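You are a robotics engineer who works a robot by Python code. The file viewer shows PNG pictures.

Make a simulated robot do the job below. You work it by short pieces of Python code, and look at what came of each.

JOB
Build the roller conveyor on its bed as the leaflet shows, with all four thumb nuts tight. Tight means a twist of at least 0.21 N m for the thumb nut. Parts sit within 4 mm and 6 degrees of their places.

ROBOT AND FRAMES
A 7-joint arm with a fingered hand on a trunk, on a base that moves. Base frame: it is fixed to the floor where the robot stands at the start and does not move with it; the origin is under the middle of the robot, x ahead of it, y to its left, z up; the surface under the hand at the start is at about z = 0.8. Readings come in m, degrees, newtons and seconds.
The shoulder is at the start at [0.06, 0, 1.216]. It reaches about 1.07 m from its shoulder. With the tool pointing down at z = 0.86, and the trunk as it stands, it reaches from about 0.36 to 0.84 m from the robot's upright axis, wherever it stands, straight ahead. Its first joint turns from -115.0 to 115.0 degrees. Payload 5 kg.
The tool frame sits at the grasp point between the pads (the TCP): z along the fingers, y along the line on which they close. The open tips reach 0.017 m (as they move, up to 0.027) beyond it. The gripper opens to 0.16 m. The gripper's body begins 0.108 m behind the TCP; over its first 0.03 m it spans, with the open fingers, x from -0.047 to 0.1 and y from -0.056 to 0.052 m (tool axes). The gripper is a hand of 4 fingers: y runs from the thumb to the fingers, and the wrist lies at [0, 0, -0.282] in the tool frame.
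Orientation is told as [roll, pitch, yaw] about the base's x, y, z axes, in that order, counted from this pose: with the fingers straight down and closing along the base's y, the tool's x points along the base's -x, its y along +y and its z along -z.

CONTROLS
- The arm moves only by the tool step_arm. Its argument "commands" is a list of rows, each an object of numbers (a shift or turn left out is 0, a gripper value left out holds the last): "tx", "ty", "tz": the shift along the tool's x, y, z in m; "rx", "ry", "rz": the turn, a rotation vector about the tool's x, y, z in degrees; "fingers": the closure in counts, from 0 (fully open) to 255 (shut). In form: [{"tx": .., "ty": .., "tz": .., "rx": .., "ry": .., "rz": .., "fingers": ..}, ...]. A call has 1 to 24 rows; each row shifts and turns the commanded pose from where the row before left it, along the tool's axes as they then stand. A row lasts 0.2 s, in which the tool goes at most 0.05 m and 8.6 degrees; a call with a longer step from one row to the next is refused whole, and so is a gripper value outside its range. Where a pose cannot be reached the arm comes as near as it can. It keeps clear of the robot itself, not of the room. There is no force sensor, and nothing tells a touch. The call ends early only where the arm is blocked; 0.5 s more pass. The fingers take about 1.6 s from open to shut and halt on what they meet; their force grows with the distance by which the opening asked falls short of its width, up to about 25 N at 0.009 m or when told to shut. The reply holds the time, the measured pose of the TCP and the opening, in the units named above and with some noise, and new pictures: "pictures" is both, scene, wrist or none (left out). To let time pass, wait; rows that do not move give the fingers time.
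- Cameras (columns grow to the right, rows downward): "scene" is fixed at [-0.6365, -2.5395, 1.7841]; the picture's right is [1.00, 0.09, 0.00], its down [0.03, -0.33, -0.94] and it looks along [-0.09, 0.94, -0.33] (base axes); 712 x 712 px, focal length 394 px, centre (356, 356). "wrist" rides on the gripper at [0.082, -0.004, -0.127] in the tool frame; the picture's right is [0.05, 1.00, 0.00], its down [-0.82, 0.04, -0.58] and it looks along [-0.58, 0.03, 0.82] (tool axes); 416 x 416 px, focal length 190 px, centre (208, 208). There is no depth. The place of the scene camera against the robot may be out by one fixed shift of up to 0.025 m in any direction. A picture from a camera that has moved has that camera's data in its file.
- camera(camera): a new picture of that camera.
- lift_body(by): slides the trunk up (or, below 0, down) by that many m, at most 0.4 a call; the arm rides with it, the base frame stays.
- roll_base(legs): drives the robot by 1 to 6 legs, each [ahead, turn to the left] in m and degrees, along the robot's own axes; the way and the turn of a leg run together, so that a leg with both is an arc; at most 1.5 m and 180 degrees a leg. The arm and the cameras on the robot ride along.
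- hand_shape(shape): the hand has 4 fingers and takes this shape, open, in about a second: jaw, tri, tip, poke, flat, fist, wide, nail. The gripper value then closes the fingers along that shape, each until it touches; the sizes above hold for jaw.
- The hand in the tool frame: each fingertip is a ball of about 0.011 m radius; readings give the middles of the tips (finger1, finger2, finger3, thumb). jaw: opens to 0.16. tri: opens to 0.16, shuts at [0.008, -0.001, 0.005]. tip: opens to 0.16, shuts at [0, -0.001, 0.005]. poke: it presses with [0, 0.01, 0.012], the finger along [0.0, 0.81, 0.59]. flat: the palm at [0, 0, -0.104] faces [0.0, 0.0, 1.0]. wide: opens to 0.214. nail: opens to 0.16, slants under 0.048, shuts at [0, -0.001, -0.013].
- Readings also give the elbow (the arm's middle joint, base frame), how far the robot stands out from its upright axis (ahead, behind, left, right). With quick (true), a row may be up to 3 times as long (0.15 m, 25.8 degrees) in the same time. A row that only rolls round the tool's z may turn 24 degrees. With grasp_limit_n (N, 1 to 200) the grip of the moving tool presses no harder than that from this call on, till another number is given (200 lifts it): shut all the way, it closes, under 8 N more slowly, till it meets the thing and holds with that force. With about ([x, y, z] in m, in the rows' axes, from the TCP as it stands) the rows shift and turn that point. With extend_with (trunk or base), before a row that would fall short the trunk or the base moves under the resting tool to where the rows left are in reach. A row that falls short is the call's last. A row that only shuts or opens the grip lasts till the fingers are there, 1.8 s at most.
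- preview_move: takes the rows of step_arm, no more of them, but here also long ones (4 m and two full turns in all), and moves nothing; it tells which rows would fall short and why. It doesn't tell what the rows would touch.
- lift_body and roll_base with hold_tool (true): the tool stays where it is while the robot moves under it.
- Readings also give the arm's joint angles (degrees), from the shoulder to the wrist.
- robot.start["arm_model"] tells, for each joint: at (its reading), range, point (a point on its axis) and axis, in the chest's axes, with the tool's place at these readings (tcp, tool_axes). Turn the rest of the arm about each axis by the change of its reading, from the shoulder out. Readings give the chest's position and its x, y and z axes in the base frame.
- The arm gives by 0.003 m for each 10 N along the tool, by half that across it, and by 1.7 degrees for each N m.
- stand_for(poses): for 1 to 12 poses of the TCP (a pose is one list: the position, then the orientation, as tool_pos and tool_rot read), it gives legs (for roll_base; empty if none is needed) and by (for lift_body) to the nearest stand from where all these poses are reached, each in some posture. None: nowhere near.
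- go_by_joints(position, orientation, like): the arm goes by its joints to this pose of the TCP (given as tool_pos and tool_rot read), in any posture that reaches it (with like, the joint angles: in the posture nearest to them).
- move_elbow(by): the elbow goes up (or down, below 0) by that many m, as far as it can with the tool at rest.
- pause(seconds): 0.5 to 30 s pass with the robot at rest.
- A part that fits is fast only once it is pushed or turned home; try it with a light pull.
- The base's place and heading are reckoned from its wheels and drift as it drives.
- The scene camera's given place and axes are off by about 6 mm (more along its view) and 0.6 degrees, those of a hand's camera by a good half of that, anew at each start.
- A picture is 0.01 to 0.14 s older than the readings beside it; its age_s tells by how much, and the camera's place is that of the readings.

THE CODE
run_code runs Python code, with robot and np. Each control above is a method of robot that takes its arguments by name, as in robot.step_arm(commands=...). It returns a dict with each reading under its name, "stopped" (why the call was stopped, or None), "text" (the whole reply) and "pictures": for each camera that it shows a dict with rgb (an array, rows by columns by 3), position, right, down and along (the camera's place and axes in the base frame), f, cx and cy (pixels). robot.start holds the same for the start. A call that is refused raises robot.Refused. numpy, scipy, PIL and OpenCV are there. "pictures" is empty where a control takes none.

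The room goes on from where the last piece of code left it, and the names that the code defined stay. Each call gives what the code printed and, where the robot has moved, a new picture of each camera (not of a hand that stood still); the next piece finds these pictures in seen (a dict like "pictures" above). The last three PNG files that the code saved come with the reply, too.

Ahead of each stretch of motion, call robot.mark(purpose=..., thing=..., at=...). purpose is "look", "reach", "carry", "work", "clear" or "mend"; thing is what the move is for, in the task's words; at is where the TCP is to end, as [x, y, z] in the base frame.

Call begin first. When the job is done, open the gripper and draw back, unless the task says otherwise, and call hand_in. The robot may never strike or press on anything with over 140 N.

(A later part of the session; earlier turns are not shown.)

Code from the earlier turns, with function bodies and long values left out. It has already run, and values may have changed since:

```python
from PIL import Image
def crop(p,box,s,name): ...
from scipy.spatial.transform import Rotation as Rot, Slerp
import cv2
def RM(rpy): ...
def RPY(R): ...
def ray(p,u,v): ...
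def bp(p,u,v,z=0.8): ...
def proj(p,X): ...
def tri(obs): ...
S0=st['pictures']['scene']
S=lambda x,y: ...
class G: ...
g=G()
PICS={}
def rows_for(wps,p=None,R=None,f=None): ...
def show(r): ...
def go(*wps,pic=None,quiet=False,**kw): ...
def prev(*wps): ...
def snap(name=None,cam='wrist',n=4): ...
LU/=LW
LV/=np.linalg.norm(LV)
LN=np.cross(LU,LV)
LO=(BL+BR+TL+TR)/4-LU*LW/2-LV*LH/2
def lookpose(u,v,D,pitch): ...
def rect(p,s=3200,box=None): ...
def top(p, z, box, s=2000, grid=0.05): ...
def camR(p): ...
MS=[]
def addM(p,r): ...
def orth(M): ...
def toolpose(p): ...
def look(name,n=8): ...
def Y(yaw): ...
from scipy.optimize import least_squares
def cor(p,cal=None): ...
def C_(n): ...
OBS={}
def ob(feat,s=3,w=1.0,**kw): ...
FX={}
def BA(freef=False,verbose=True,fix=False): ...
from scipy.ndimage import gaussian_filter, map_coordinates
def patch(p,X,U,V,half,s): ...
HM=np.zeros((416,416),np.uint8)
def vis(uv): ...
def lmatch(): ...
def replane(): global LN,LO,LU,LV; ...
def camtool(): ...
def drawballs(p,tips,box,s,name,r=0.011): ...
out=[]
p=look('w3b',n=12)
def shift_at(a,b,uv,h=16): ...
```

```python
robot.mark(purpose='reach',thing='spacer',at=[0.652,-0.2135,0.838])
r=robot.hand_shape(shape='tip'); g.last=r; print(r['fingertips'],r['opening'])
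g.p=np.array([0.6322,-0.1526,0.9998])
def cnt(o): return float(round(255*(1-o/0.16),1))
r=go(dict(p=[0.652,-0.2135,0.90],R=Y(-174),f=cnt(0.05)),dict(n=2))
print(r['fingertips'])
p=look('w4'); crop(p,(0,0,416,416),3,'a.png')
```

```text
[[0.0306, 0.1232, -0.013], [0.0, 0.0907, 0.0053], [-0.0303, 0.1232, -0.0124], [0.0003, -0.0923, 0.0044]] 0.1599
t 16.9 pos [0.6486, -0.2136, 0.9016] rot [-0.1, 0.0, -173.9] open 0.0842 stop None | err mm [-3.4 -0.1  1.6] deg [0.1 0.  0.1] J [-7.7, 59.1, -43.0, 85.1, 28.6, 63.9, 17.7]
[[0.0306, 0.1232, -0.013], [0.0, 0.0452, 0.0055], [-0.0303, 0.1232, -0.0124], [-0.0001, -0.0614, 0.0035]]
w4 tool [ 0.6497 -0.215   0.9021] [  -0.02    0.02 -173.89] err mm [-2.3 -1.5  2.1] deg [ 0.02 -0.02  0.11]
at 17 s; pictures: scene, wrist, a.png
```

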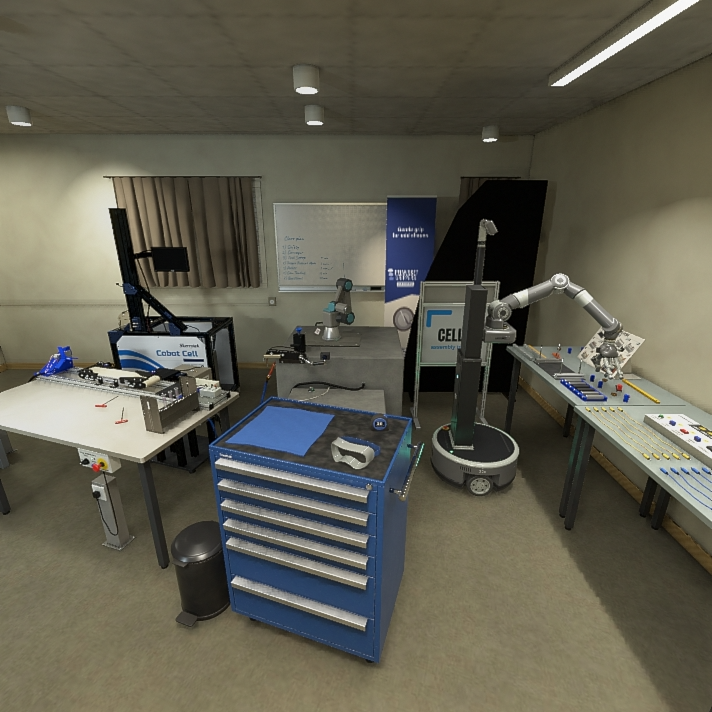

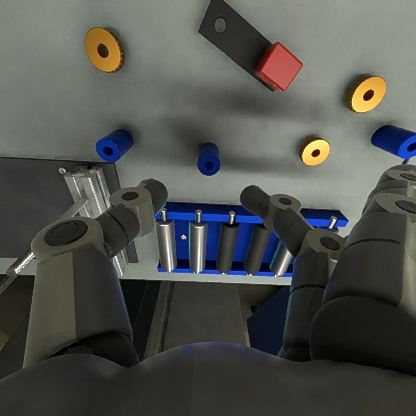

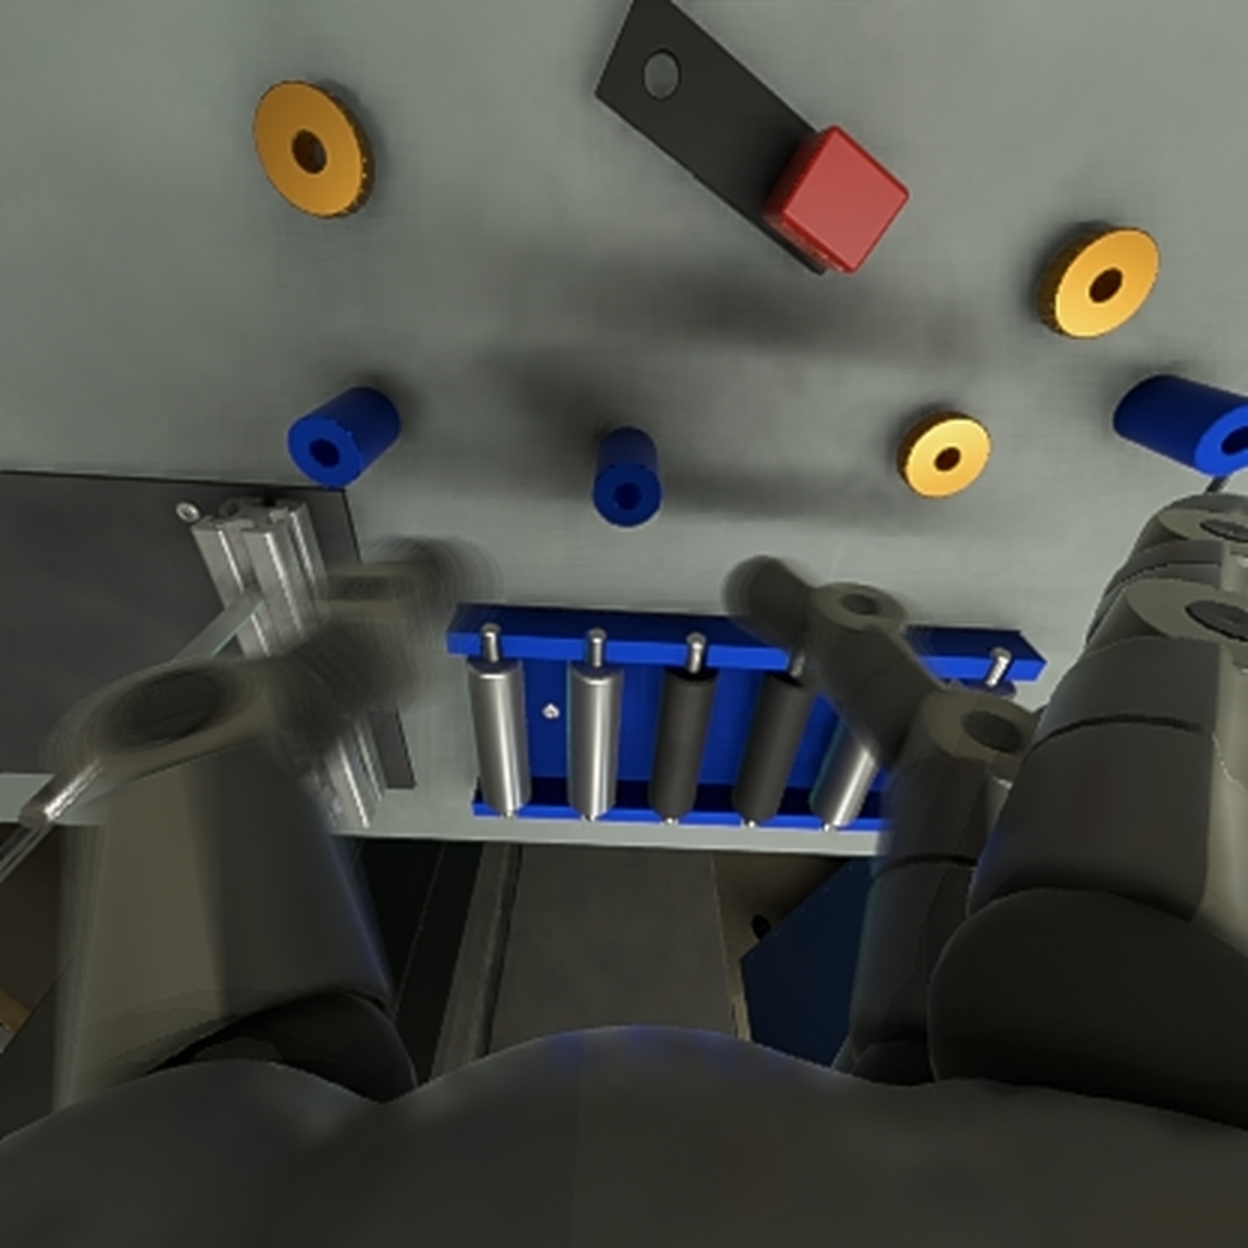

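```python
r=robot.pause(seconds=0.5); g.last=r; show(r); print(r['fingertips'])
p=look('w4',n=10); crop(p,(0,0,416,416),3,'a.png')
```

```text
t 18.0 pos [0.649, -0.2138, 0.9011] rot [-0.1, 0.0, -173.9] open 0.0499 stop None | err mm [-3.  -0.3  1.1] deg [0.1 0.  0.1] J [-7.7, 59.1, -42.9, 85.0, 28.7, 63.8, 17.7]
[[0.0305, 0.1195, -0.0113], [-0.0003, 0.0331, 0.0063], [-0.0298, 0.1206, -0.0117], [0.0003, -0.0403, 0.004]]
w4 tool [ 0.6496 -0.215   0.902 ] [  -0.03    0.02 -173.89] err mm [-2.4 -1.5  2. ] deg [ 0.03 -0.02  0.11]
at 18 s; pictures: scene, wrist, a.png
```

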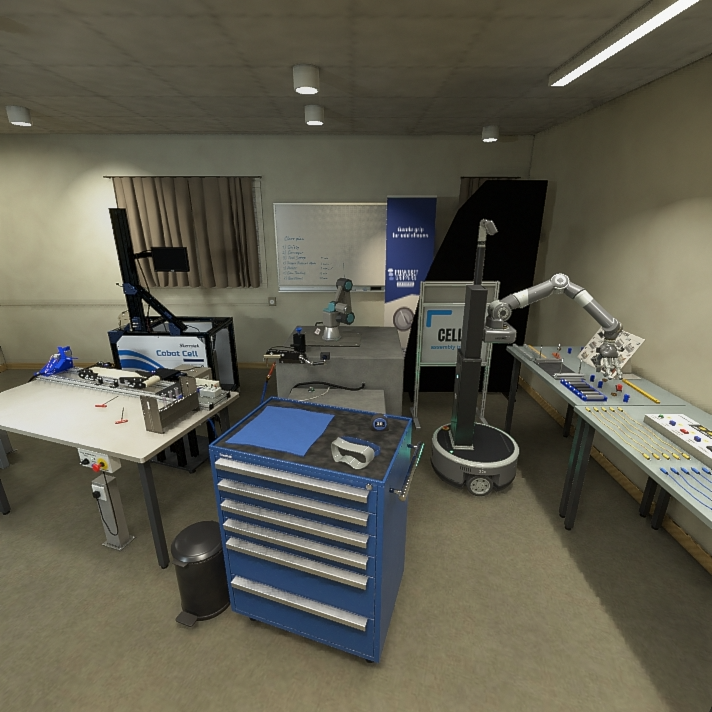

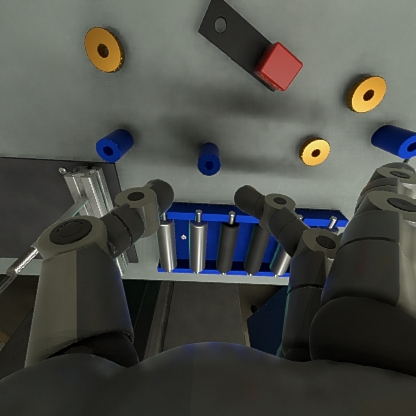

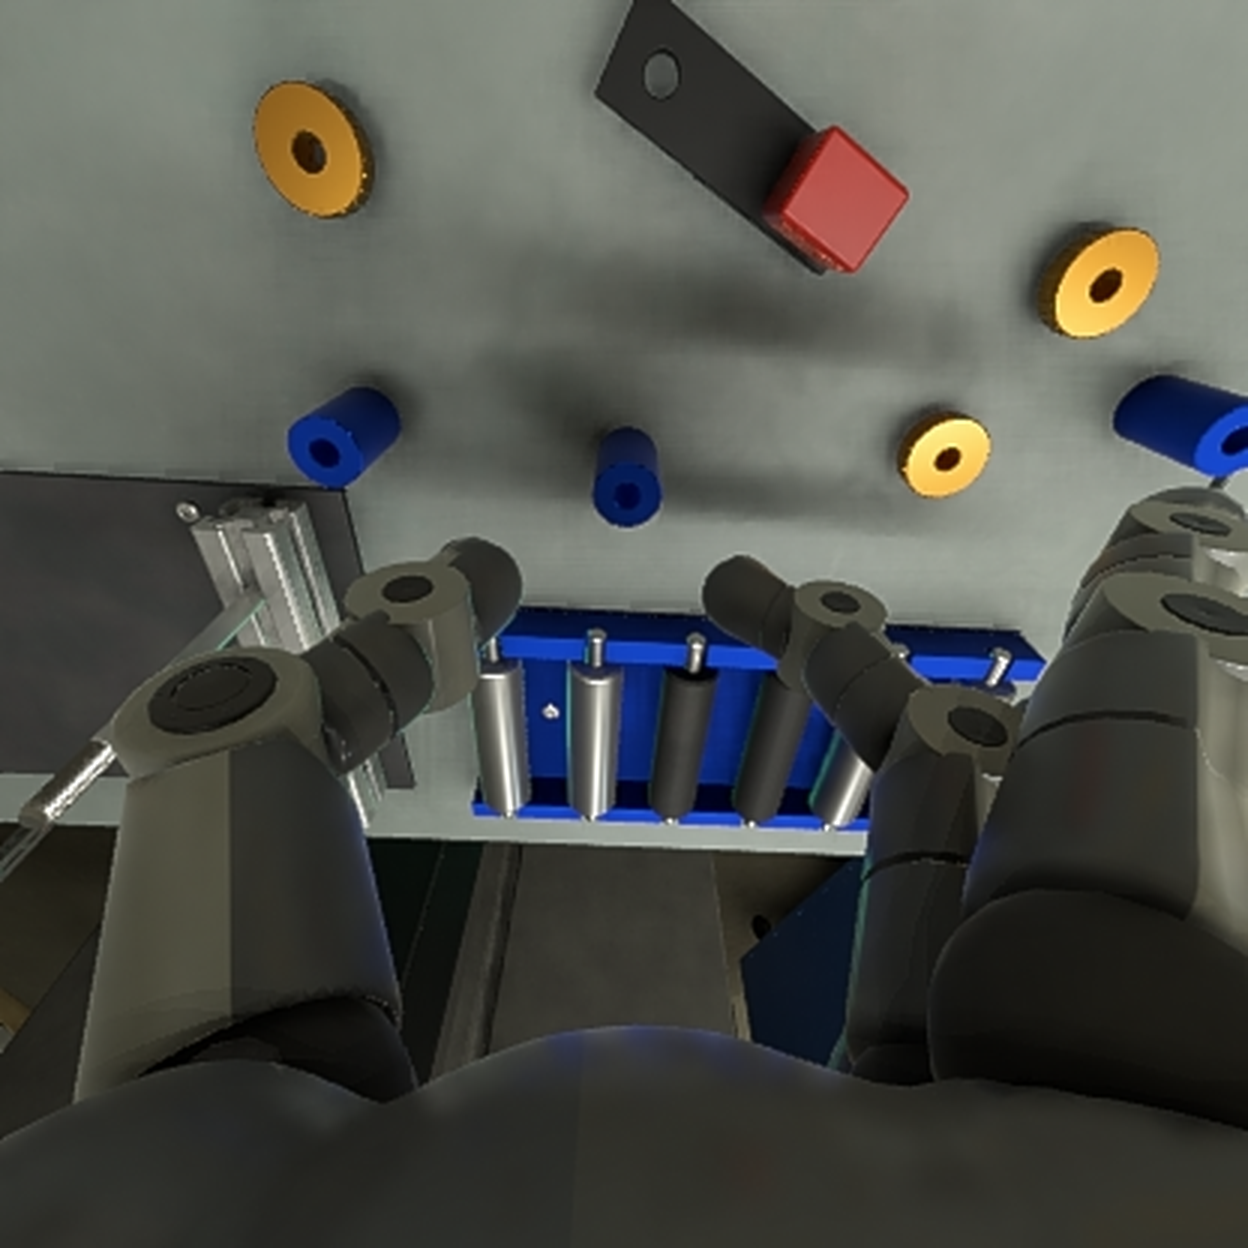

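```python
MN=np.array([0.0815,-0.0044,-0.1272,-28.08,-26.70,84.07]); MR=Rot.from_rotvec(MN[3:],degrees=True).as_matrix()
READ={'w0':([0.4818,-0.2418,1.165],[0,-0.1,0.1]),'w1':([0.521,0.1305,1.1615],[-0.3,-5.0,0.2]),'LA':([0.8329,0.1443,1.1179],[0.0,-52.3,6.3]),'LB':([0.8031,0.1412,1.0357],[0.2,-50.3,5.8]),'LC':([0.7841,0.1192,0.9654],[0.1,-47.5,5.8]),'w2':([0.5594,0.1396,1.0594],[0.1,-0.2,-84.3]),'w3':([0.6323,-0.1525,1.0001],[-0.2,0.0,-174.1]),'w3b':([0.632,-0.1523,1.0002],[-0.1,0.0,-173.9]),'w4':(g.last['tool_pos'],g.last['tool_rot'])}
DV={}
def prior(n):
    p=PICS[n]
    if 'P0' not in p:
        Rc=orth(camR(p))@MR.T; Pc=p['position']-Rc@MN[:3]
        pos,rot=READ[n]; Rt=RM(rot)
        p['R0']=orth(0.6*Rc+0.4*Rt); p['P0']=0.5*(Pc+np.array(pos))
    return p['P0'],p['R0']
def TP(n,dv=None):
    P,R=prior(n); d=DV.get(n,np.zeros(6)) if dv is None else dv
    return P+d[:3],Rot.from_rotvec(d[3:],degrees=True).as_matrix()@R
def camat(P,R,cal=None,rgb=None):
    cal=g.cal if cal is None else cal
    Rc=R@MR; pos=P+R@MN[:3]+Rc@cal[:3]; Rc=Rc@Rot.from_rotvec(cal[3:6],degrees=True).as_matrix()
    return dict(position=pos,right=Rc[:,0],down=Rc[:,1],along=Rc[:,2],f=190.4+cal[6],cx=208.,cy=208.,rgb=rgb)
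def C_(n,cal=None,dv=None): return camat(*TP(n,dv),cal,PICS[n]['rgb'])
def CT(n=None): return camat(np.zeros(3),np.eye(3),None,PICS[n]['rgb'] if n else None)
def look(name,n=8,show_=True):
    for i in range(6):
        a=robot.camera(camera='wrist')['pictures']['wrist']['rgb'].astype(np.float32)
        if i and (np.abs(cv2.blur(a-b,(5,5)))>14).mean()<0.0005: break
        b=a
    p=snap(name,n=n); addM(p,g.last); READ[name]=(g.last['tool_pos'],g.last['tool_rot']); DV.pop(name,None)
    for k in OBS: OBS[k].pop(name,None)
    P,R=TP(name); p['tips']=g.last['fingertips']; p['opening']=g.last['opening']
    print(name,'tool',P,RPY(R).round(2),'err mm',((P-g.p)*1000).round(1),'deg',Rot.from_matrix(R@g.R.T).as_rotvec(degrees=True).round(2))
    return p
from scipy.sparse import lil_matrix
SV=np.array([.0005]*3+[.09]*3)
EXTRA=[]  # (function of dict of points -> residual list)
def BA(freef=False,verbose=True,fix=False):
    names=[k for k in OBS if len(OBS[k])>=2]; views=sorted({n for k in names for n in OBS[k]})
    X0=[FX[k] if k in FX else tri([(C_(n),u,v) for n,(u,v,w) in OBS[k].items()])[0] for k in names]
    o=8+6*len(views); byv={n:[(i,*OBS[k][n]) for i,k in enumerate(names) if n in OBS[k]] for n in views}
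    byv={n:(np.array([a[0] for a in b]),np.array([a[1:3] for a in b]),np.array([a[3] for a in b])) for n,b in byv.items()}
    c0=g.cal.copy()
    def res(x):
        X=x[o:].reshape(-1,3); out=[]
        for j,n in enumerate(views):
            idx,uv,w=byv[n]; out.append(((proj(C_(n,x[:8],x[8+6*j:14+6*j]),X[idx])-uv)*w[:,None]/0.3).ravel())
        out.append((x[8:o].reshape(-1,6)/SV).ravel())
        D=dict(zip(names,X))
        for e in EXTRA: out.append(np.array(e(D)))
        if fix: out.append((x[:8]-c0)/np.r_[[1e-6]*3,[1e-4]*5])
        else: out.append(np.r_[x[:3]/0.003,x[3:6]/0.4,x[6]/(2 if freef else 0.02),x[7]])
        return np.concatenate(out)
    x0=np.r_[g.cal,np.ravel([DV.get(n,np.zeros(6)) for n in views]),np.ravel(X0)]
    s=least_squares(res,x0,loss='soft_l1',f_scale=1.5,x_scale=np.r_[[.001]*3,[.1]*3,1,1,np.tile(SV,len(views)),[.001]*(3*len(names))],max_nfev=30)
    g.cal=s.x[:8]
    for j,n in enumerate(views): DV[n]=s.x[8+6*j:14+6*j]
    sd=np.sqrt(np.diag(np.linalg.inv(s.jac.T@s.jac))); m=2*sum(len(b[0]) for b in byv.values())
    print('cal',g.cal[:3]*1000,g.cal[3:7],'sd',(sd[:3]*1000).round(2),sd[3:7].round(2),'rms',np.sqrt(np.mean(s.fun[:m]**2)).round(2),'cam in tool',CT()['position'])
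    if verbose is True: print({n:np.r_[DV[n][:3]*1000,DV[n][3:]].round(2).tolist() for n in views})
    for i,k in enumerate(names):
        FX[k]=s.x[o+3*i:o+3+3*i]
        if (verbose is True and k[:2]!='L_') or (isinstance(verbose,list) and any(k.startswith(v) for v in verbose)): print(k,FX[k],(sd[o+3*i:o+3+3*i]*1000).round(1),{n:np.round(proj(C_(n),FX[k])-[u,v],1).tolist() for n,(u,v,w) in OBS[k].items()})
def samp(img,uv):
    uv=np.asarray(uv,np.float32)-0.5
    return cv2.remap(img.astype(np.float32),uv[...,0],uv[...,1],cv2.INTER_CUBIC)
def edges(img,pts,nrm,rng=1.6,sign=0):
    t=np.arange(-rng-0.5,rng+0.51,0.1); P=samp(img,pts[:,None,:]+t[None,:,None]*nrm[:,None,:])
    d=P[:,10:]-P[:,:-10]; tt=t[5:-5]
    d=(np.linalg.norm(d,axis=2) if d.ndim==3 else (np.abs(d) if sign==0 else d*sign))
    i=d.argmax(1); m=d.max(1); wgt=np.clip(d-0.7*m[:,None],0,None)*(np.abs(tt[None]-tt[i][:,None])<1.0)
    off=(wgt*tt).sum(1)/(wgt.sum(1)+1e-9); ok=(i>0)&(i<len(tt)-1)
    return off,m*ok
def normals(c):
    t=np.roll(c,-1,0)-np.roll(c,1,0); n=np.stack([t[:,1],-t[:,0]],1); n/=np.linalg.norm(n,axis=1)[:,None]
    return n*np.sign(((c-c.mean(0))*n).sum())
TH=np.linspace(0,2*np.pi,60,endpoint=False); CIR=np.stack([np.cos(TH),np.sin(TH),0*TH],1)
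DBG=[]
def fitc(p,c,r,img=None,sign=0,rng=1.6,thr=12,fixr=False,keep=None):
    """fit a level circle; returns centre, radius, rms px, n"""
    img=p['rgb'] if img is None else img; x=np.array([c[0],c[1],r]); z=c[2]
    cur=lambda x: proj(p,np.array([x[0],x[1],z])+x[2]*CIR)
    for it in range(4):
        q=cur(x); n=normals(q); off,m=edges(img,q,n,rng if it<2 else min(rng,1.0),sign); ok=(m>thr)&(q.min(1)>2)&(q.max(1)<414)
        if keep is not None: ok&=keep(q)
        if ok.sum()<8: return np.array([x[0],x[1],z]),x[2],9,0
        e=q+off[:,None]*n
        s=least_squares(lambda y: np.r_[((cur(y)-e)*n).sum(1)[ok],(y[2]-r)*(1e5 if fixr else 10)],x,loss='cauchy',f_scale=0.25,x_scale=1e-3); x=s.x
    DBG.append((p['rgb'],cur(x),e[ok]))
    return np.array([x[0],x[1],z]),x[2],float(np.sqrt(np.median(s.fun**2))),int(ok.sum())
def dbg(name='a.png',cell=200,cols=7):
    tiles=[]
    for rgb,c,e in DBG:
        lo=c.min(0);hi=c.max(0);ce=(lo+hi)/2;h=max(hi-lo)/2+5;s=cell/(2*h)
        a=(np.arange(cell)+.5)/s-h; im=np.clip(samp(rgb,np.stack(np.meshgrid(ce[0]+a,ce[1]+a),-1)),0,255).astype(np.uint8)
        for q in (c-ce+h)*s: cv2.circle(im,(int(q[0]),int(q[1])),1,(255,0,0),-1)
        for q in (e-ce+h)*s: im[np.clip(int(q[1]),0,cell-1),np.clip(int(q[0]),0,cell-1)]=(0,255,0)
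        tiles.append(im)
    while len(tiles)%cols: tiles.append(np.zeros((cell,cell,3),np.uint8))
    Image.fromarray(np.vstack([np.hstack(tiles[i:i+cols]) for i in range(0,len(tiles),cols)])).save(name); DBG.clear()
ob('nutA',w4=(311,151));ob('nutB',w4=(947,458));ob('nutC',w4=(1105,285));ob('spA',w4=(324,452));ob('spB',w4=(627,494));ob('scFR',w4=(187,512));ob('trs',w4=(550,712));ob('stFR',w4=(33,816));ob('bedFR',w4=(345,490));ob('bedNR',w4=(415,788))
BA(verbose=False)
def refit(k,n,r,w=2.0,**kw):
    p=C_(n); c0=bp(p,*OBS[k][n][:2],FX[k][2]) if n in OBS.get(k,{}) else FX[k]
    c,rr,rms,m=fitc(p,c0,r,**kw); 
    if m: OBS.setdefault(k,{})[n]=(*proj(p,c),w)
    return k,n,round(rr*1000,2),round(rms,2),m
for k in ['nutA','nutB','nutC']:
    for n in ['w3','w4']: print(refit(k,n,0.015,w=3))
for k in ['spA','spB']:
    for n in ['w3','w4']: print(refit(k,n,0.0045,thr=6))
for k in ['r1h','r2h','y1h','oh']:
    for n in ['w1','w2']: print(refit(k,n,0.005))
for k in ['nutA','nutB']: print(fitc(C_('w4'),FX[k],0.004))
dbg(); BA()
```

```text
cal [1.2083 0.1501 3.225 ] [-0.1489 -0.4701 -0.0883 -0.0008] sd [0.47 0.99 0.68] [0.08 0.07 0.07 0.02] rms 0.58 cam in tool [ 0.0796 -0.0031 -0.1247]
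('nutA', 'w3', np.float64(14.41), 0.09, 60)
('nutA', 'w4', np.float64(14.71), 0.2, 59)
('nutB', 'w3', np.float64(14.68), 0.09, 60)
('nutB', 'w4', np.float64(14.57), 0.1, 59)
('nutC', 'w3', np.float64(14.51), 0.12, 60)
('nutC', 'w4', np.float64(14.57), 0.11, 60)
('spA', 'w3', np.float64(5.09), 0.1, 54)
('spA', 'w4', np.float64(4.72), 0.09, 60)
('spB', 'w3', np.float64(4.54), 0.08, 60)
('spB', 'w4', np.float64(4.64), 0.2, 60)
('r1h', 'w1', np.float64(5.11), 0.11, 60)
('r1h', 'w2', np.float64(5.07), 0.08, 59)
('r2h', 'w1', np.float64(4.97), 0.09, 60)
('r2h', 'w2', np.float64(5.08), 0.09, 60)
('y1h', 'w1', np.float64(4.8), 0.06, 60)
('y1h', 'w2', np.float64(5.06), 0.08, 60)
('oh', 'w1', np.float64(4.32), 0.06, 60)
('oh', 'w2', np.float64(4.9), 0.08, 60)
(array([ 0.7292, -0.11  ,  0.8158]), np.float64(0.004699889771440878), 0.07852957286861924, 60)
(array([ 0.6741, -0.3321,  0.8153]), np.float64(0.004543972834116793), 0.06596883990161972, 60)
cal [ 1.229  -0.1657  3.2338] [-0.1738 -0.4709 -0.1084 -0.0008] sd [0.46 0.99 0.68] [0.08 0.07 0.07 0.02] rms 0.57 cam in tool [ 0.0798 -0.0031 -0.1245]
{'LA': [-0.12, 0.28, -0.0, 0.01, 0.01, 0.01], 'LB': [0.21, 0.14, 0.19, 0.0, -0.02, 0.01], 'LC': [-0.05, -0.66, -0.04, 0.0, 0.01, -0.03], 'w0': [0.0, 0.1, 0.08, 0.0, -0.0, -0.02], 'w1': [-0.14, 0.03, -0.29, -0.05, 0.09, 0.06], 'w2': [0.08, -0.09, 0.81, -0.07, -0.06, -0.09], 'w3': [-0.1, -0.03, -0.16, 0.06, 0.05, 0.0], 'w4': [0.13, 0.09, -0.41, -0.02, -0.04, 0.05]}
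scNR [ 0.4384 -0.055   0.8089] [0.5 0.6 1.7] {'w0': [0.1, -0.1], 'w1': [0.1, 0.2], 'w2': [0.2, -0.1], 'w3': [0.4, 0.5]}
scFR [ 0.6025 -0.0384  0.8085] [0.5 0.4 1.5] {'w0': [-0.0, 0.1], 'w1': [0.2, -0.1], 'w2': [0.1, -0.0], 'w3': [0.2, -0.2], 'w4': [-0.0, 0.2]}
scNL [0.4166 0.1628 0.8094] [0.6 0.7 1.6] {'w0': [-0.1, 0.1], 'w1': [-0.1, -0.3], 'w2': [0.3, -0.0], 'w3': [-0.2, 0.0]}
scFL [0.5804 0.1797 0.8117] [0.8 0.7 3.4] {'w1': [0.1, -0.1], 'w2': [0.1, 0.1]}
r1h [0.391  0.2551 0.8291] [0.6 0.8 2.1] {'w1': [0.0, -0.0], 'w2': [0.0, 0.0]}
r2h [0.476  0.2639 0.8288] [0.5 0.8 2.2] {'w1': [0.0, -0.0], 'w2': [0.0, 0.0]}
y1h [0.5055 0.2709 0.8177] [0.5 0.8 2.3] {'w1': [-0.1, 0.0], 'w2': [-0.0, -0.0]}
oh [0.6077 0.2782 0.8105] [0.8 0.8 2.6] {'w1': [-0.1, 0.0], 'w2': [-0.0, -0.0]}
y2a [ 0.853  -0.1131  0.8123] [1.9 0.9 2.4] {'w0': [-0.0, 0.0], 'w1': [0.0, -0.0]}
y2b [ 0.8648 -0.4031  0.8163] [1.7 1.7 2.2] {'w0': [-0.1, 0.2], 'w1': [0.3, -0.3], 'w2': [-0.1, 0.3]}
nutA [ 0.7295 -0.1102  0.8167] [0.5 0.4 1.5] {'w0': [0.2, 0.1], 'w1': [-0.0, 0.0], 'w2': [0.3, 0.0], 'w3': [-0.0, -0.0], 'w4': [0.0, 0.0]}
nutB [ 0.6745 -0.3314  0.8156] [0.5 0.7 1.6] {'w0': [-0.0, 0.0], 'w1': [-0.3, 0.1], 'w2': [-0.1, 0.0], 'w3': [-0.0, -0.0], 'w4': [0.0, -0.0]}
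nutC [ 0.7344 -0.3544  0.815 ] [0.6 1.  1.8] {'w0': [0.1, -0.1], 'w1': [0.1, -0.1], 'w2': [-0.0, 0.1], 'w3': [-0.0, 0.0], 'w4': [0.0, -0.0]}
spA [ 0.6511 -0.1141  0.8416] [0.4 0.4 1.5] {'w0': [-0.0, -0.0], 'w1': [0.1, 0.0], 'w2': [-0.2, -0.1], 'w3': [0.2, 0.2], 'w4': [-0.1, -0.1]}
spB [ 0.652  -0.2144  0.8414] [0.5 0.4 1.5] {'w0': [0.1, -0.2], 'w1': [-0.3, -0.3], 'w2': [-0.2, 0.1], 'w3': [0.0, -0.1], 'w4': [-0.1, 0.0]}
spC [ 0.702  -0.4039  0.8405] [0.6 1.1 1.8] {'w0': [0.0, -0.3], 'w1': [-0.1, 0.5], 'w2': [-0.1, -0.1], 'w3': [-0.0, -0.0]}
stNR [ 0.464  -0.0875  0.9393] [0.4 0.4 1.4] {'w0': [-0.1, 0.1], 'w1': [0.0, -0.1], 'w2': [-0.1, 0.2], 'w3': [-0.1, -0.1]}
stFR [ 0.5841 -0.0745  0.9375] [0.5 0.5 1.3] {'w0': [1.1, 0.5], 'w1': [0.1, 0.4], 'w2': [-0.1, 0.3], 'w3': [-0.6, 0.1], 'w4': [0.5, -0.1]}
stNL [0.4351 0.2004 0.9399] [0.5 0.6 1.9] {'w1': [0.1, -0.0], 'w2': [0.0, 0.1]}
stFL [0.5559 0.2126 0.9346] [0.6 0.6 2.3] {'w1': [0.1, -0.1], 'w2': [0.1, 0.1]}
bedNR [ 0.4343 -0.1199  0.805 ] [0.5 0.6 1.6] {'w0': [-0.6, -0.2], 'w1': [-0.0, 0.0], 'w3': [-0.0, -0.2], 'w4': [-0.4, 0.1]}
bedFR [ 0.6202 -0.1015  0.8029] [0.6 0.5 1.8] {'w0': [-1.0, -0.2], 'w3': [-0.0, -0.1], 'w4': [-0.2, 0.0]}
bedNL [0.3995 0.2256 0.8057] [0.7 0.8 2.6] {'w1': [-0.2, 0.0], 'w2': [-0.1, -0.1]}
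trs [ 0.5105 -0.1953  0.8049] [0.7 0.5 1.7] {'w0': [0.2, 0.0], 'w3': [0.1, 0.1], 'w4': [0.0, -0.1]}
at 18 s; pictures: a.png
```

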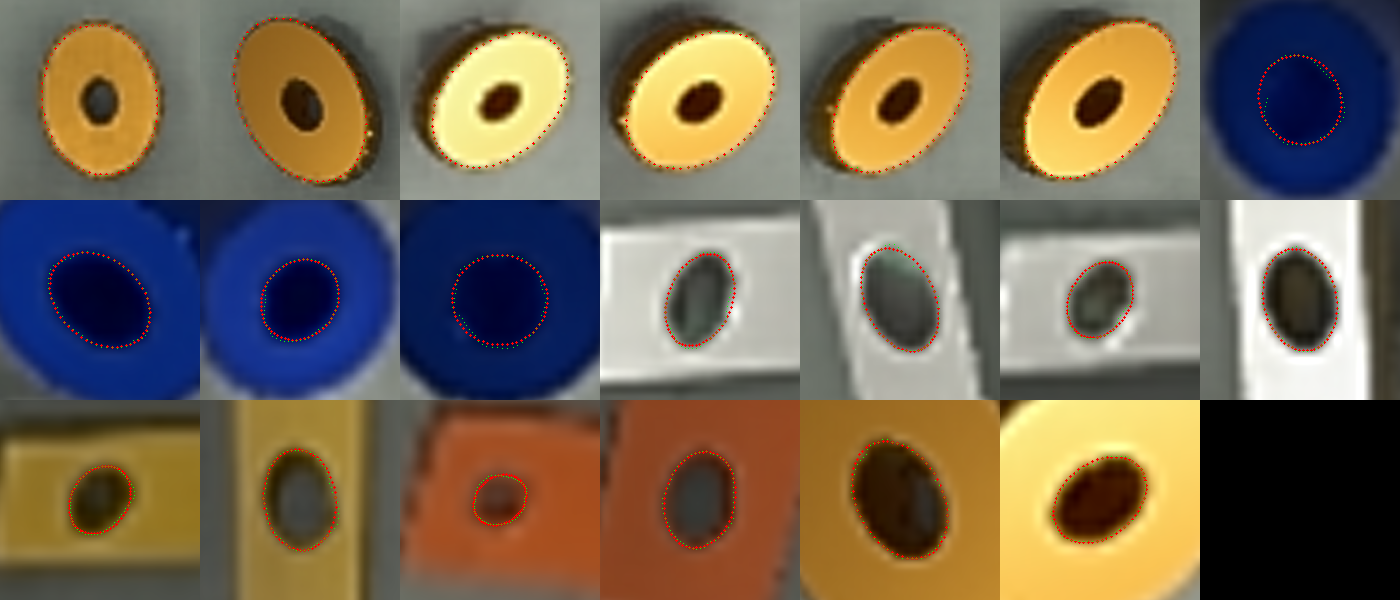

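```python
def ty(u,v,x=None,z=None):
    c=CT(); d=ray(c,u,v)
    t=(z-c['position'][2])/d[2] if z is not None else (x-c['position'][0])/d[0]
    return c['position']+t*d
print('thumb inner',ty(521/3,582/3,z=0.004),'finger inner',ty(703/3,594/3,z=0.006))
def sync(n):
    g.p,g.R=TP(n); g.p=g.p.copy()
def intool(n,X):
    P,R=TP(n); return (np.asarray(X)-P)@R
sync('w4'); print(intool('w4',FX['spB']))
R=Y(-174); tgt=np.r_[FX['spB'][:2],0.8325]+R[:,1]*0.0015
go(dict(p=tgt,R=R,f=cnt(0.036),v=0.025),dict(n=2))
p=look('w5'); print(g.last['fingertips']); crop(p,(108,108,308,308),6,'a.png')
```

```text
thumb inner [ 0.0007 -0.0274  0.004 ] finger inner [-0.0017  0.0211  0.006 ]
[0.0026 0.0003 0.0596]
t 19.5 pos [0.6527, -0.214, 0.8317] rot [0.0, 0.0, -173.9] open 0.0351 stop None | err mm [ 0.5  1.9 -0.8] deg [-0.   0.   0.1] J [-6.0, 66.3, -40.4, 82.5, 34.7, 58.9, 17.5]
w5 tool [ 0.6525 -0.2139  0.8315] [  -0.     -0.05 -173.8 ] err mm [ 0.4  2.  -1. ] deg [-0.    0.05  0.2 ]
[[0.0301, 0.1245, -0.0151], [-0.0003, 0.0277, 0.0059], [-0.0292, 0.1245, -0.0139], [0.0002, -0.0297, 0.0036]]
at 19 s; pictures: scene, wrist, a.png
```

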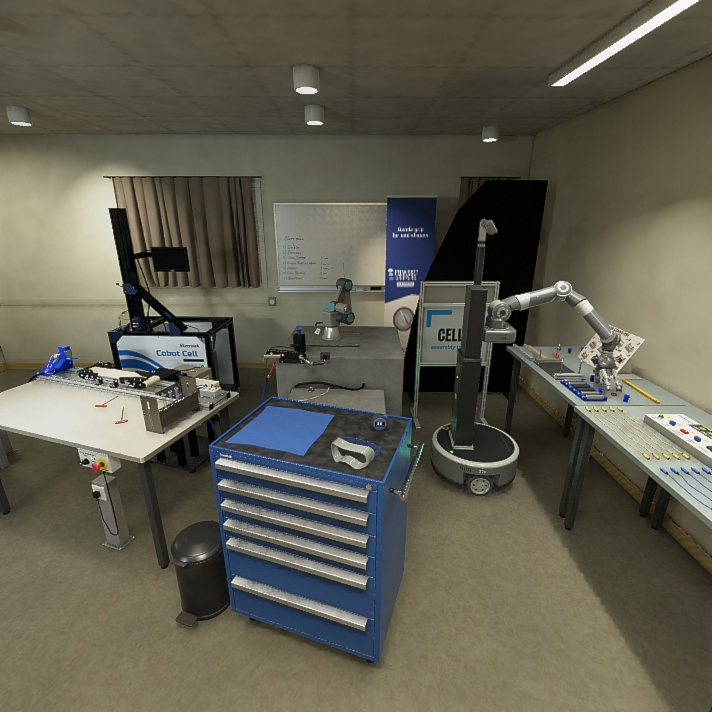

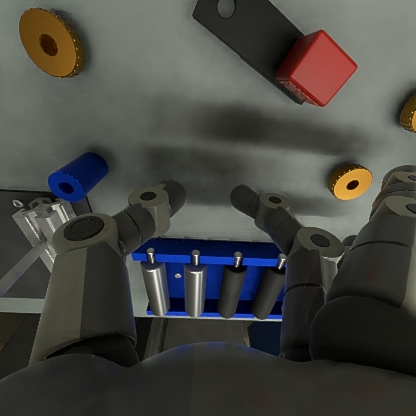

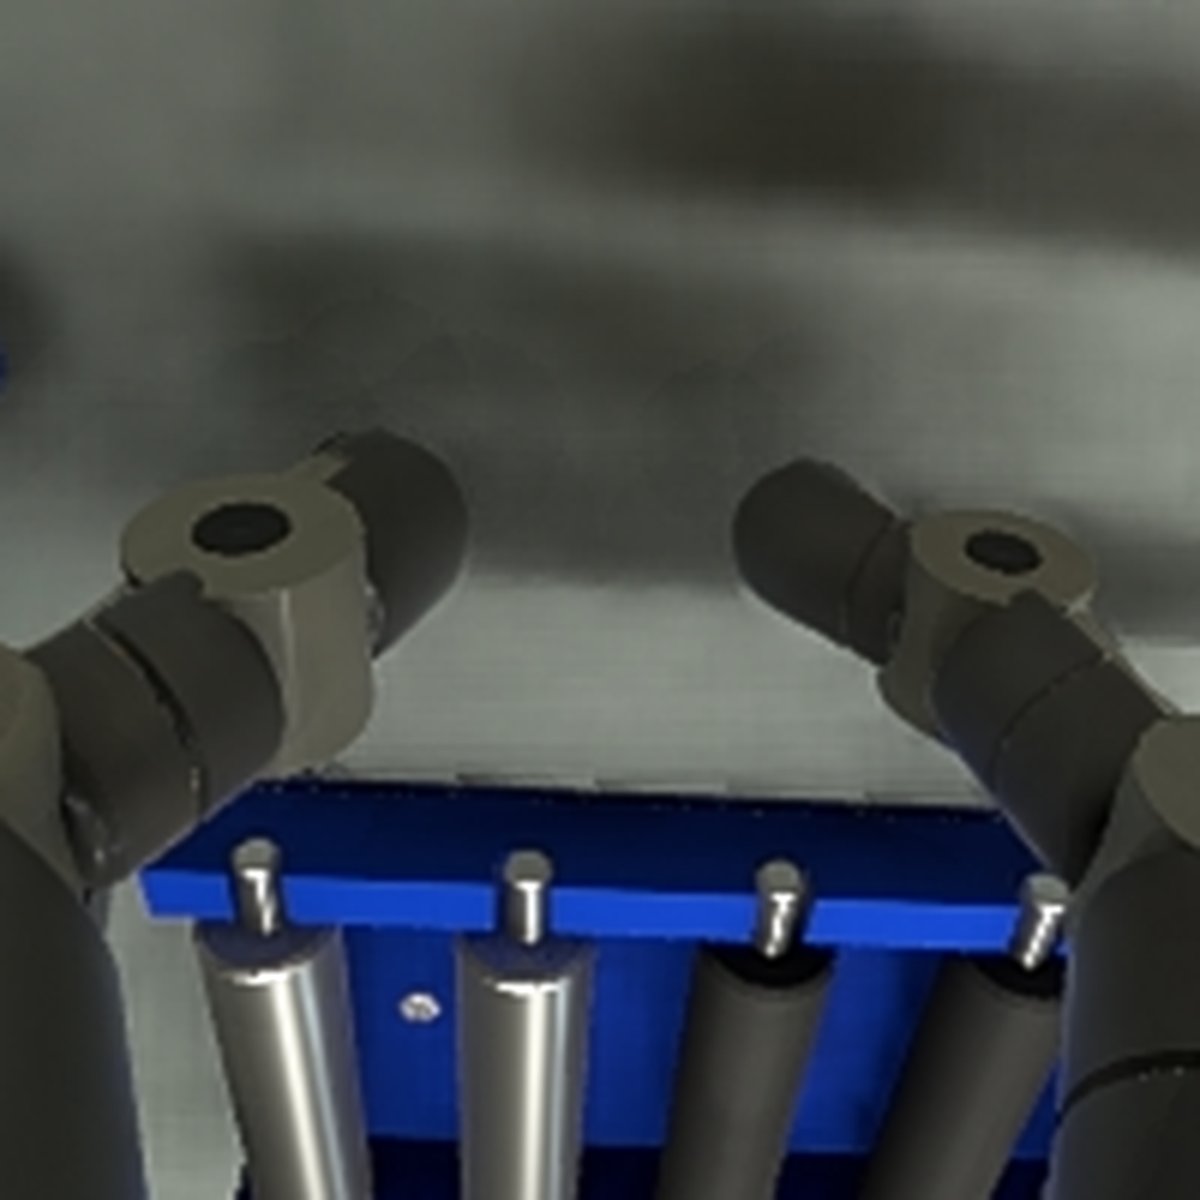

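```python
s1=snap('s1','scene',n=8)
crop(s1,(490,290,712,450),6,'a.png')
crop(PICS['w5'],(0,0,416,416),3,'b.png')
d=np.abs(cv2.blur(s1['rgb'].astype(np.float32)-S0['rgb'],(3,3))).max(2)
Image.fromarray(np.clip(d*4,0,255).astype(np.uint8)).resize((1424,1424)).save('c.png')
print(g.last['text'])
```

```text
clock: 19.5
tool_pos: [0.6527, -0.214, 0.8317]
tool_rot: [0.0, 0.0, -173.9]
opening: 0.0351
shape: tip
fingertips: [[0.0301, 0.1245, -0.0151], [-0.0003, 0.0277, 0.0059], [-0.0292, 0.1245, -0.0139], [0.0002, -0.0297, 0.0036]]
joint angles: [-6.0, 66.3, -40.4, 82.5, 34.7, 58.9, 17.5]
elbow: [0.4295, 0.0135, 1.3444]
joints allow a turn about the tool's z of: [180.0, -250.0]
trunk travel left (down, up): [-0.825, 0.165]
robot x, y, heading: [0.001, 0.0, -0.2]
stands out: [0.759, 0.302, 0.345, 0.357]
chest position: [0.0011, -0.0, 1.2167]
chest axes: [[1.0, 0.0003, 0.0], [-0.0003, 1.0, -0.0001], [0.0, 0.0001, 1.0]]
at 19 s; pictures: a.png, b.png, c.png
```

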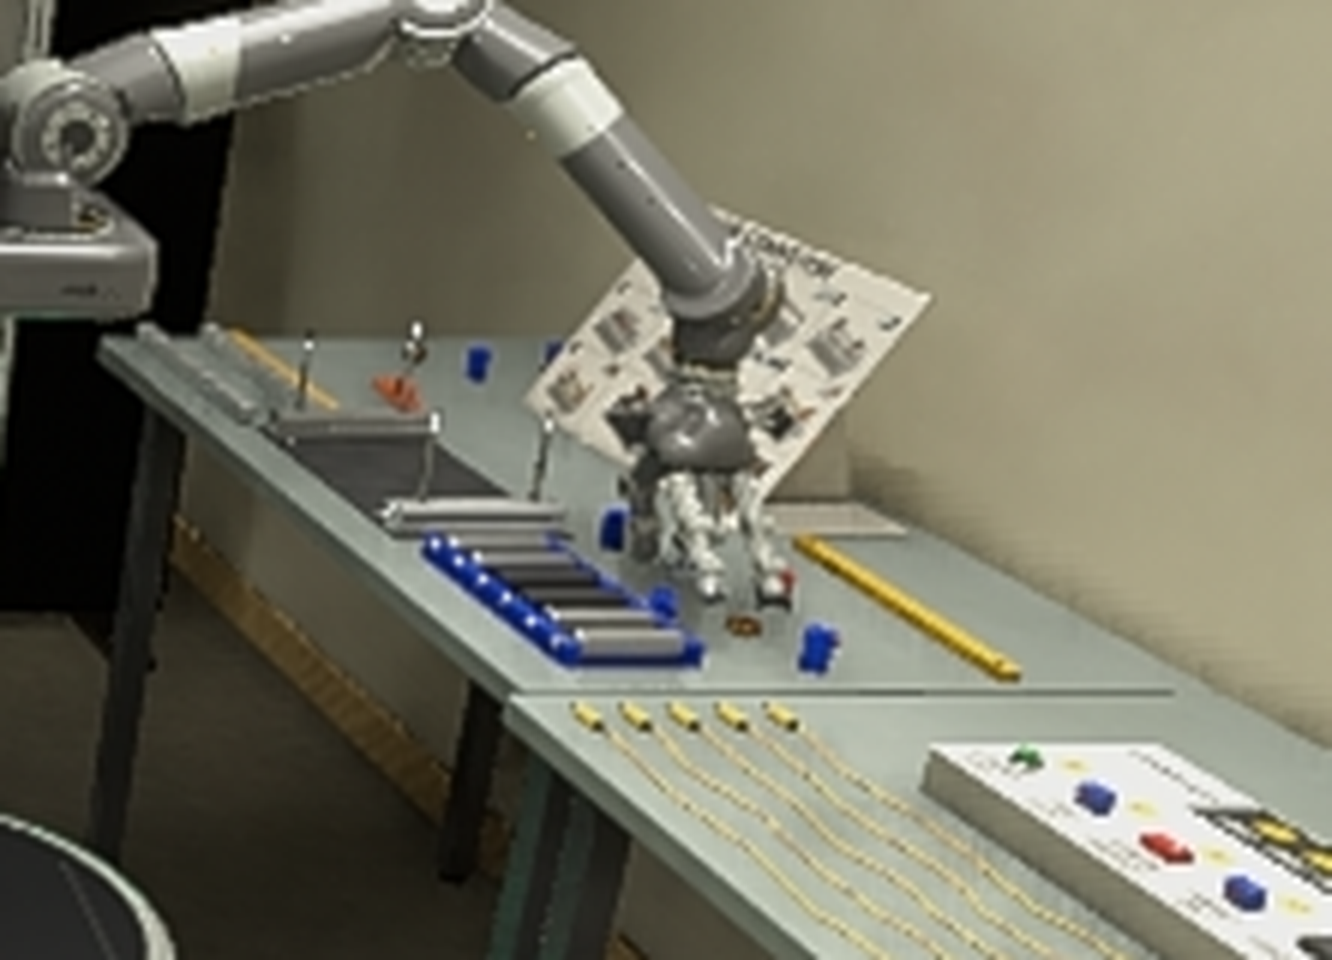

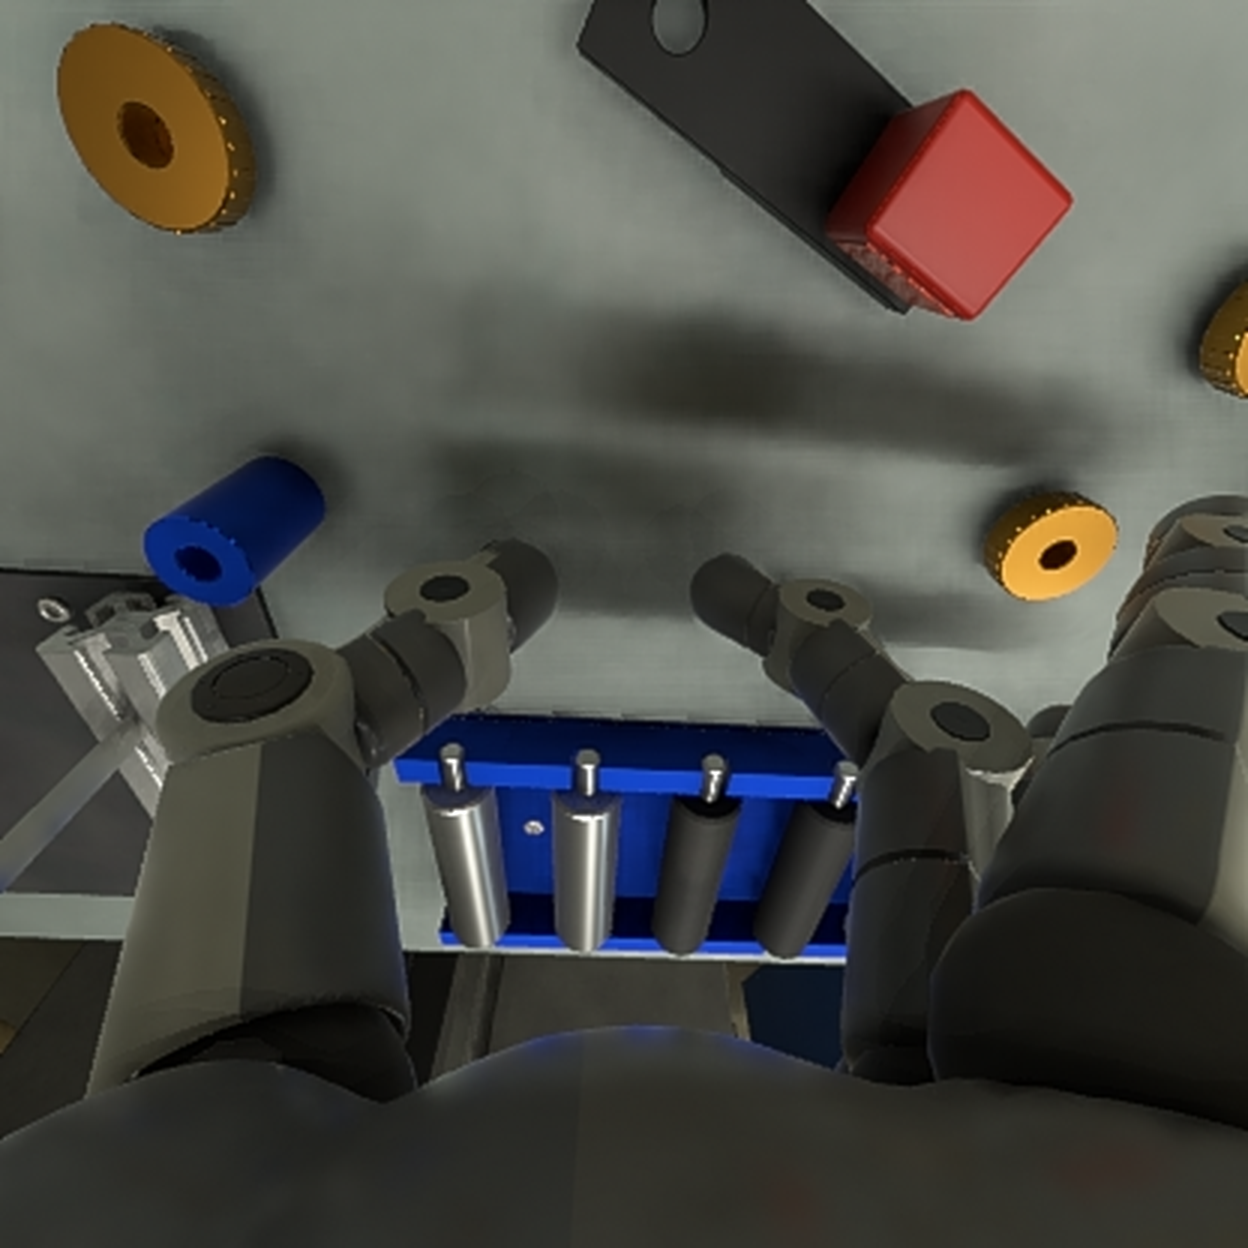

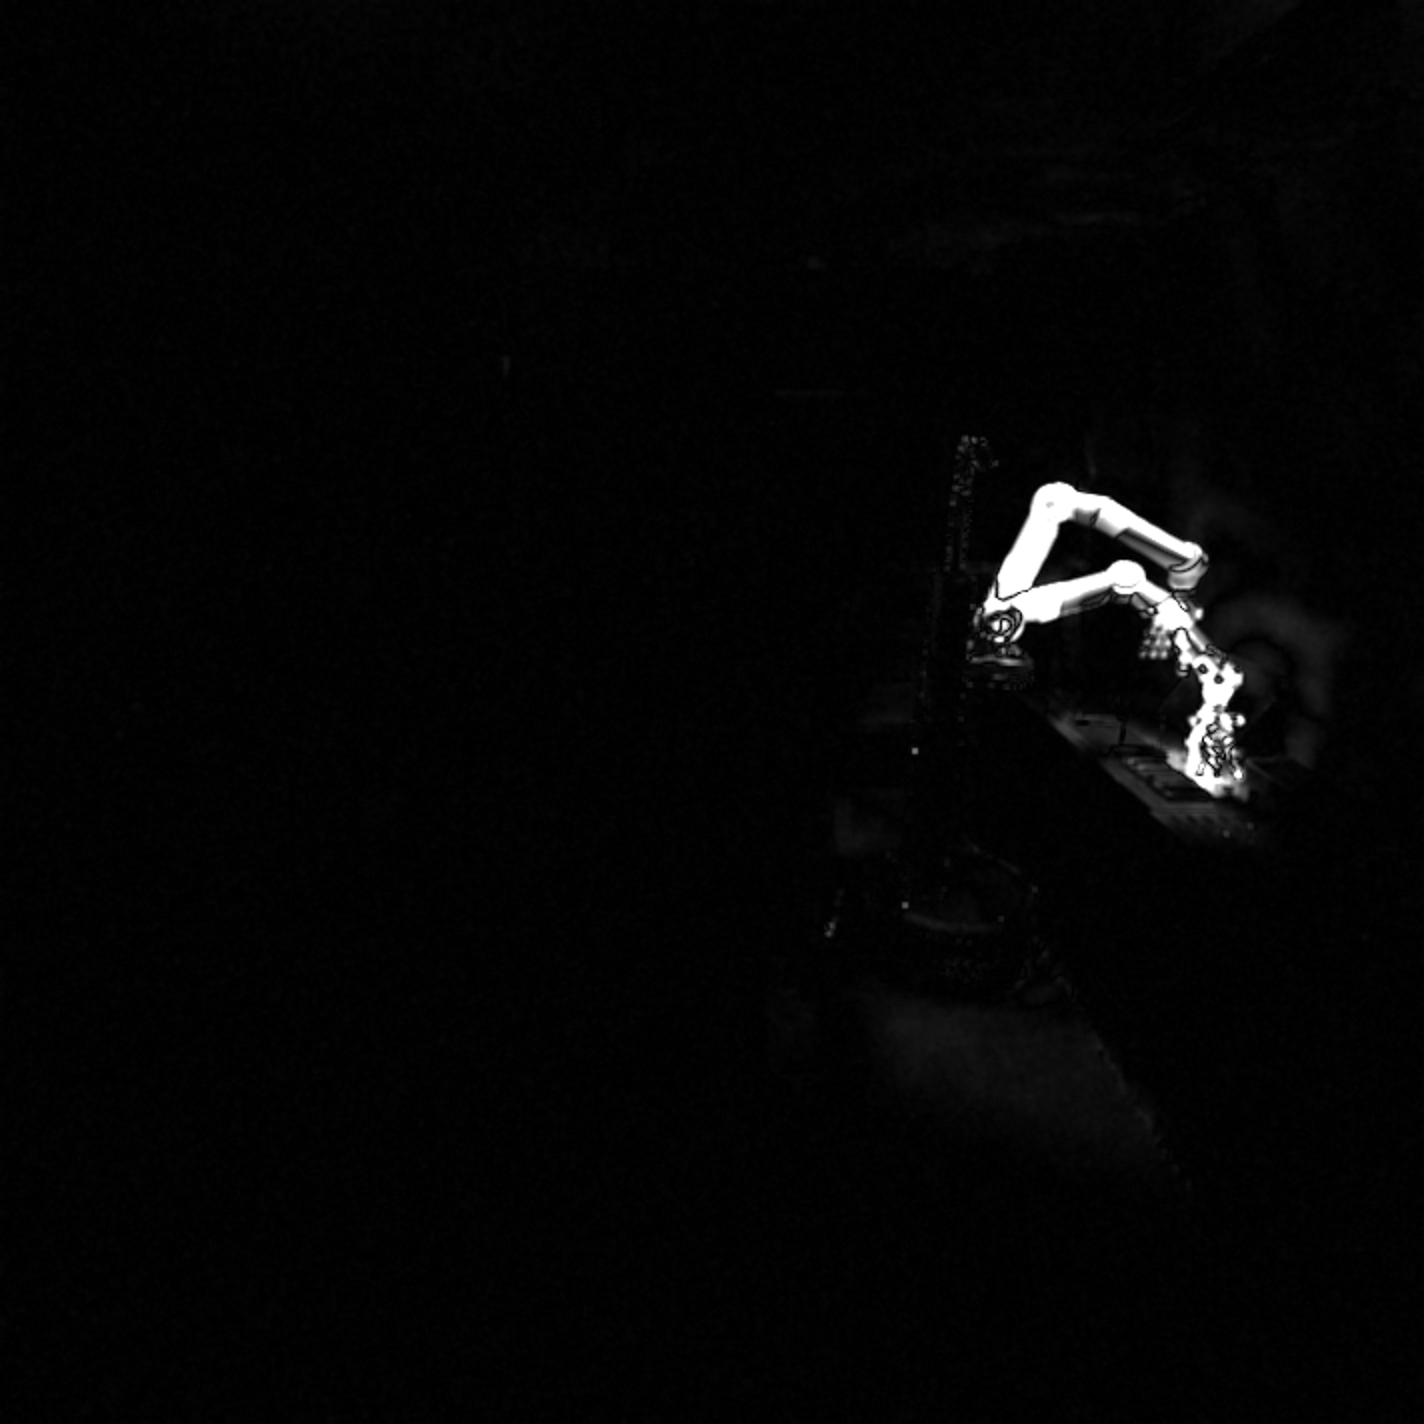

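```python
print('nutB',proj(C_('w5'),FX['nutB'])*3,'spA',proj(C_('w5'),FX['spA'])*3,'nutA',proj(C_('w5'),FX['nutA'])*3,'spB',proj(C_('w5'),FX['spB'])*3)
ob('nutA',w5=(147,135));ob('nutB',w5=(1058,555));ob('spA',w5=(198,563));ob('scFR',w5=(53,610));ob('trs',w5=(534,828))
print(refit('nutA','w5',0.0146,w=3),refit('nutB','w5',0.0146,w=3),refit('spA','w5',0.0047,thr=6)); DBG.clear()
FX['spB0']=FX['spB'].copy()
robot.mark(purpose='mend',thing='spacer',at=[0.62,-0.31,0.93])
go(dict(p=g.p+[0,0,0.05],v=0.02),dict(p=[0.63,-0.30,0.93],f=cnt(0.07),v=0.03),dict(n=2))
p=look('w6'); print(g.last['fingertips']); crop(p,(0,0,416,416),3,'a.png')
```

```text
nutB [1057.6073  557.7058] spA [197.0011 567.2897] nutA [142.8459 137.6078] spB [626.3363 621.1763]
('nutA', 'w5', np.float64(14.45), 0.2, 57) ('nutB', 'w5', np.float64(14.39), 0.11, 59) ('spA', 'w5', np.float64(4.76), 0.18, 59)
t 21.3 pos [0.6314, -0.2953, 0.9297] rot [-0.1, 0.0, -173.9] open 0.0681 stop None | err mm [ 1.4  4.7 -0.3] deg [0.1 0.  0.1] J [0.7, 58.3, -43.5, 81.2, 25.1, 68.2, 11.1]
w6 tool [ 0.6314 -0.2967  0.9296] [  -0.06    0.05 -173.84] err mm [ 1.4  3.3 -0.4] deg [ 0.07 -0.04  0.16]
[[0.0301, 0.1245, -0.0151], [0.0003, 0.0446, 0.007], [-0.03, 0.125, -0.0146], [-0.0009, -0.047, 0.0043]]
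at 21 s; pictures: scene, wrist, a.png
```

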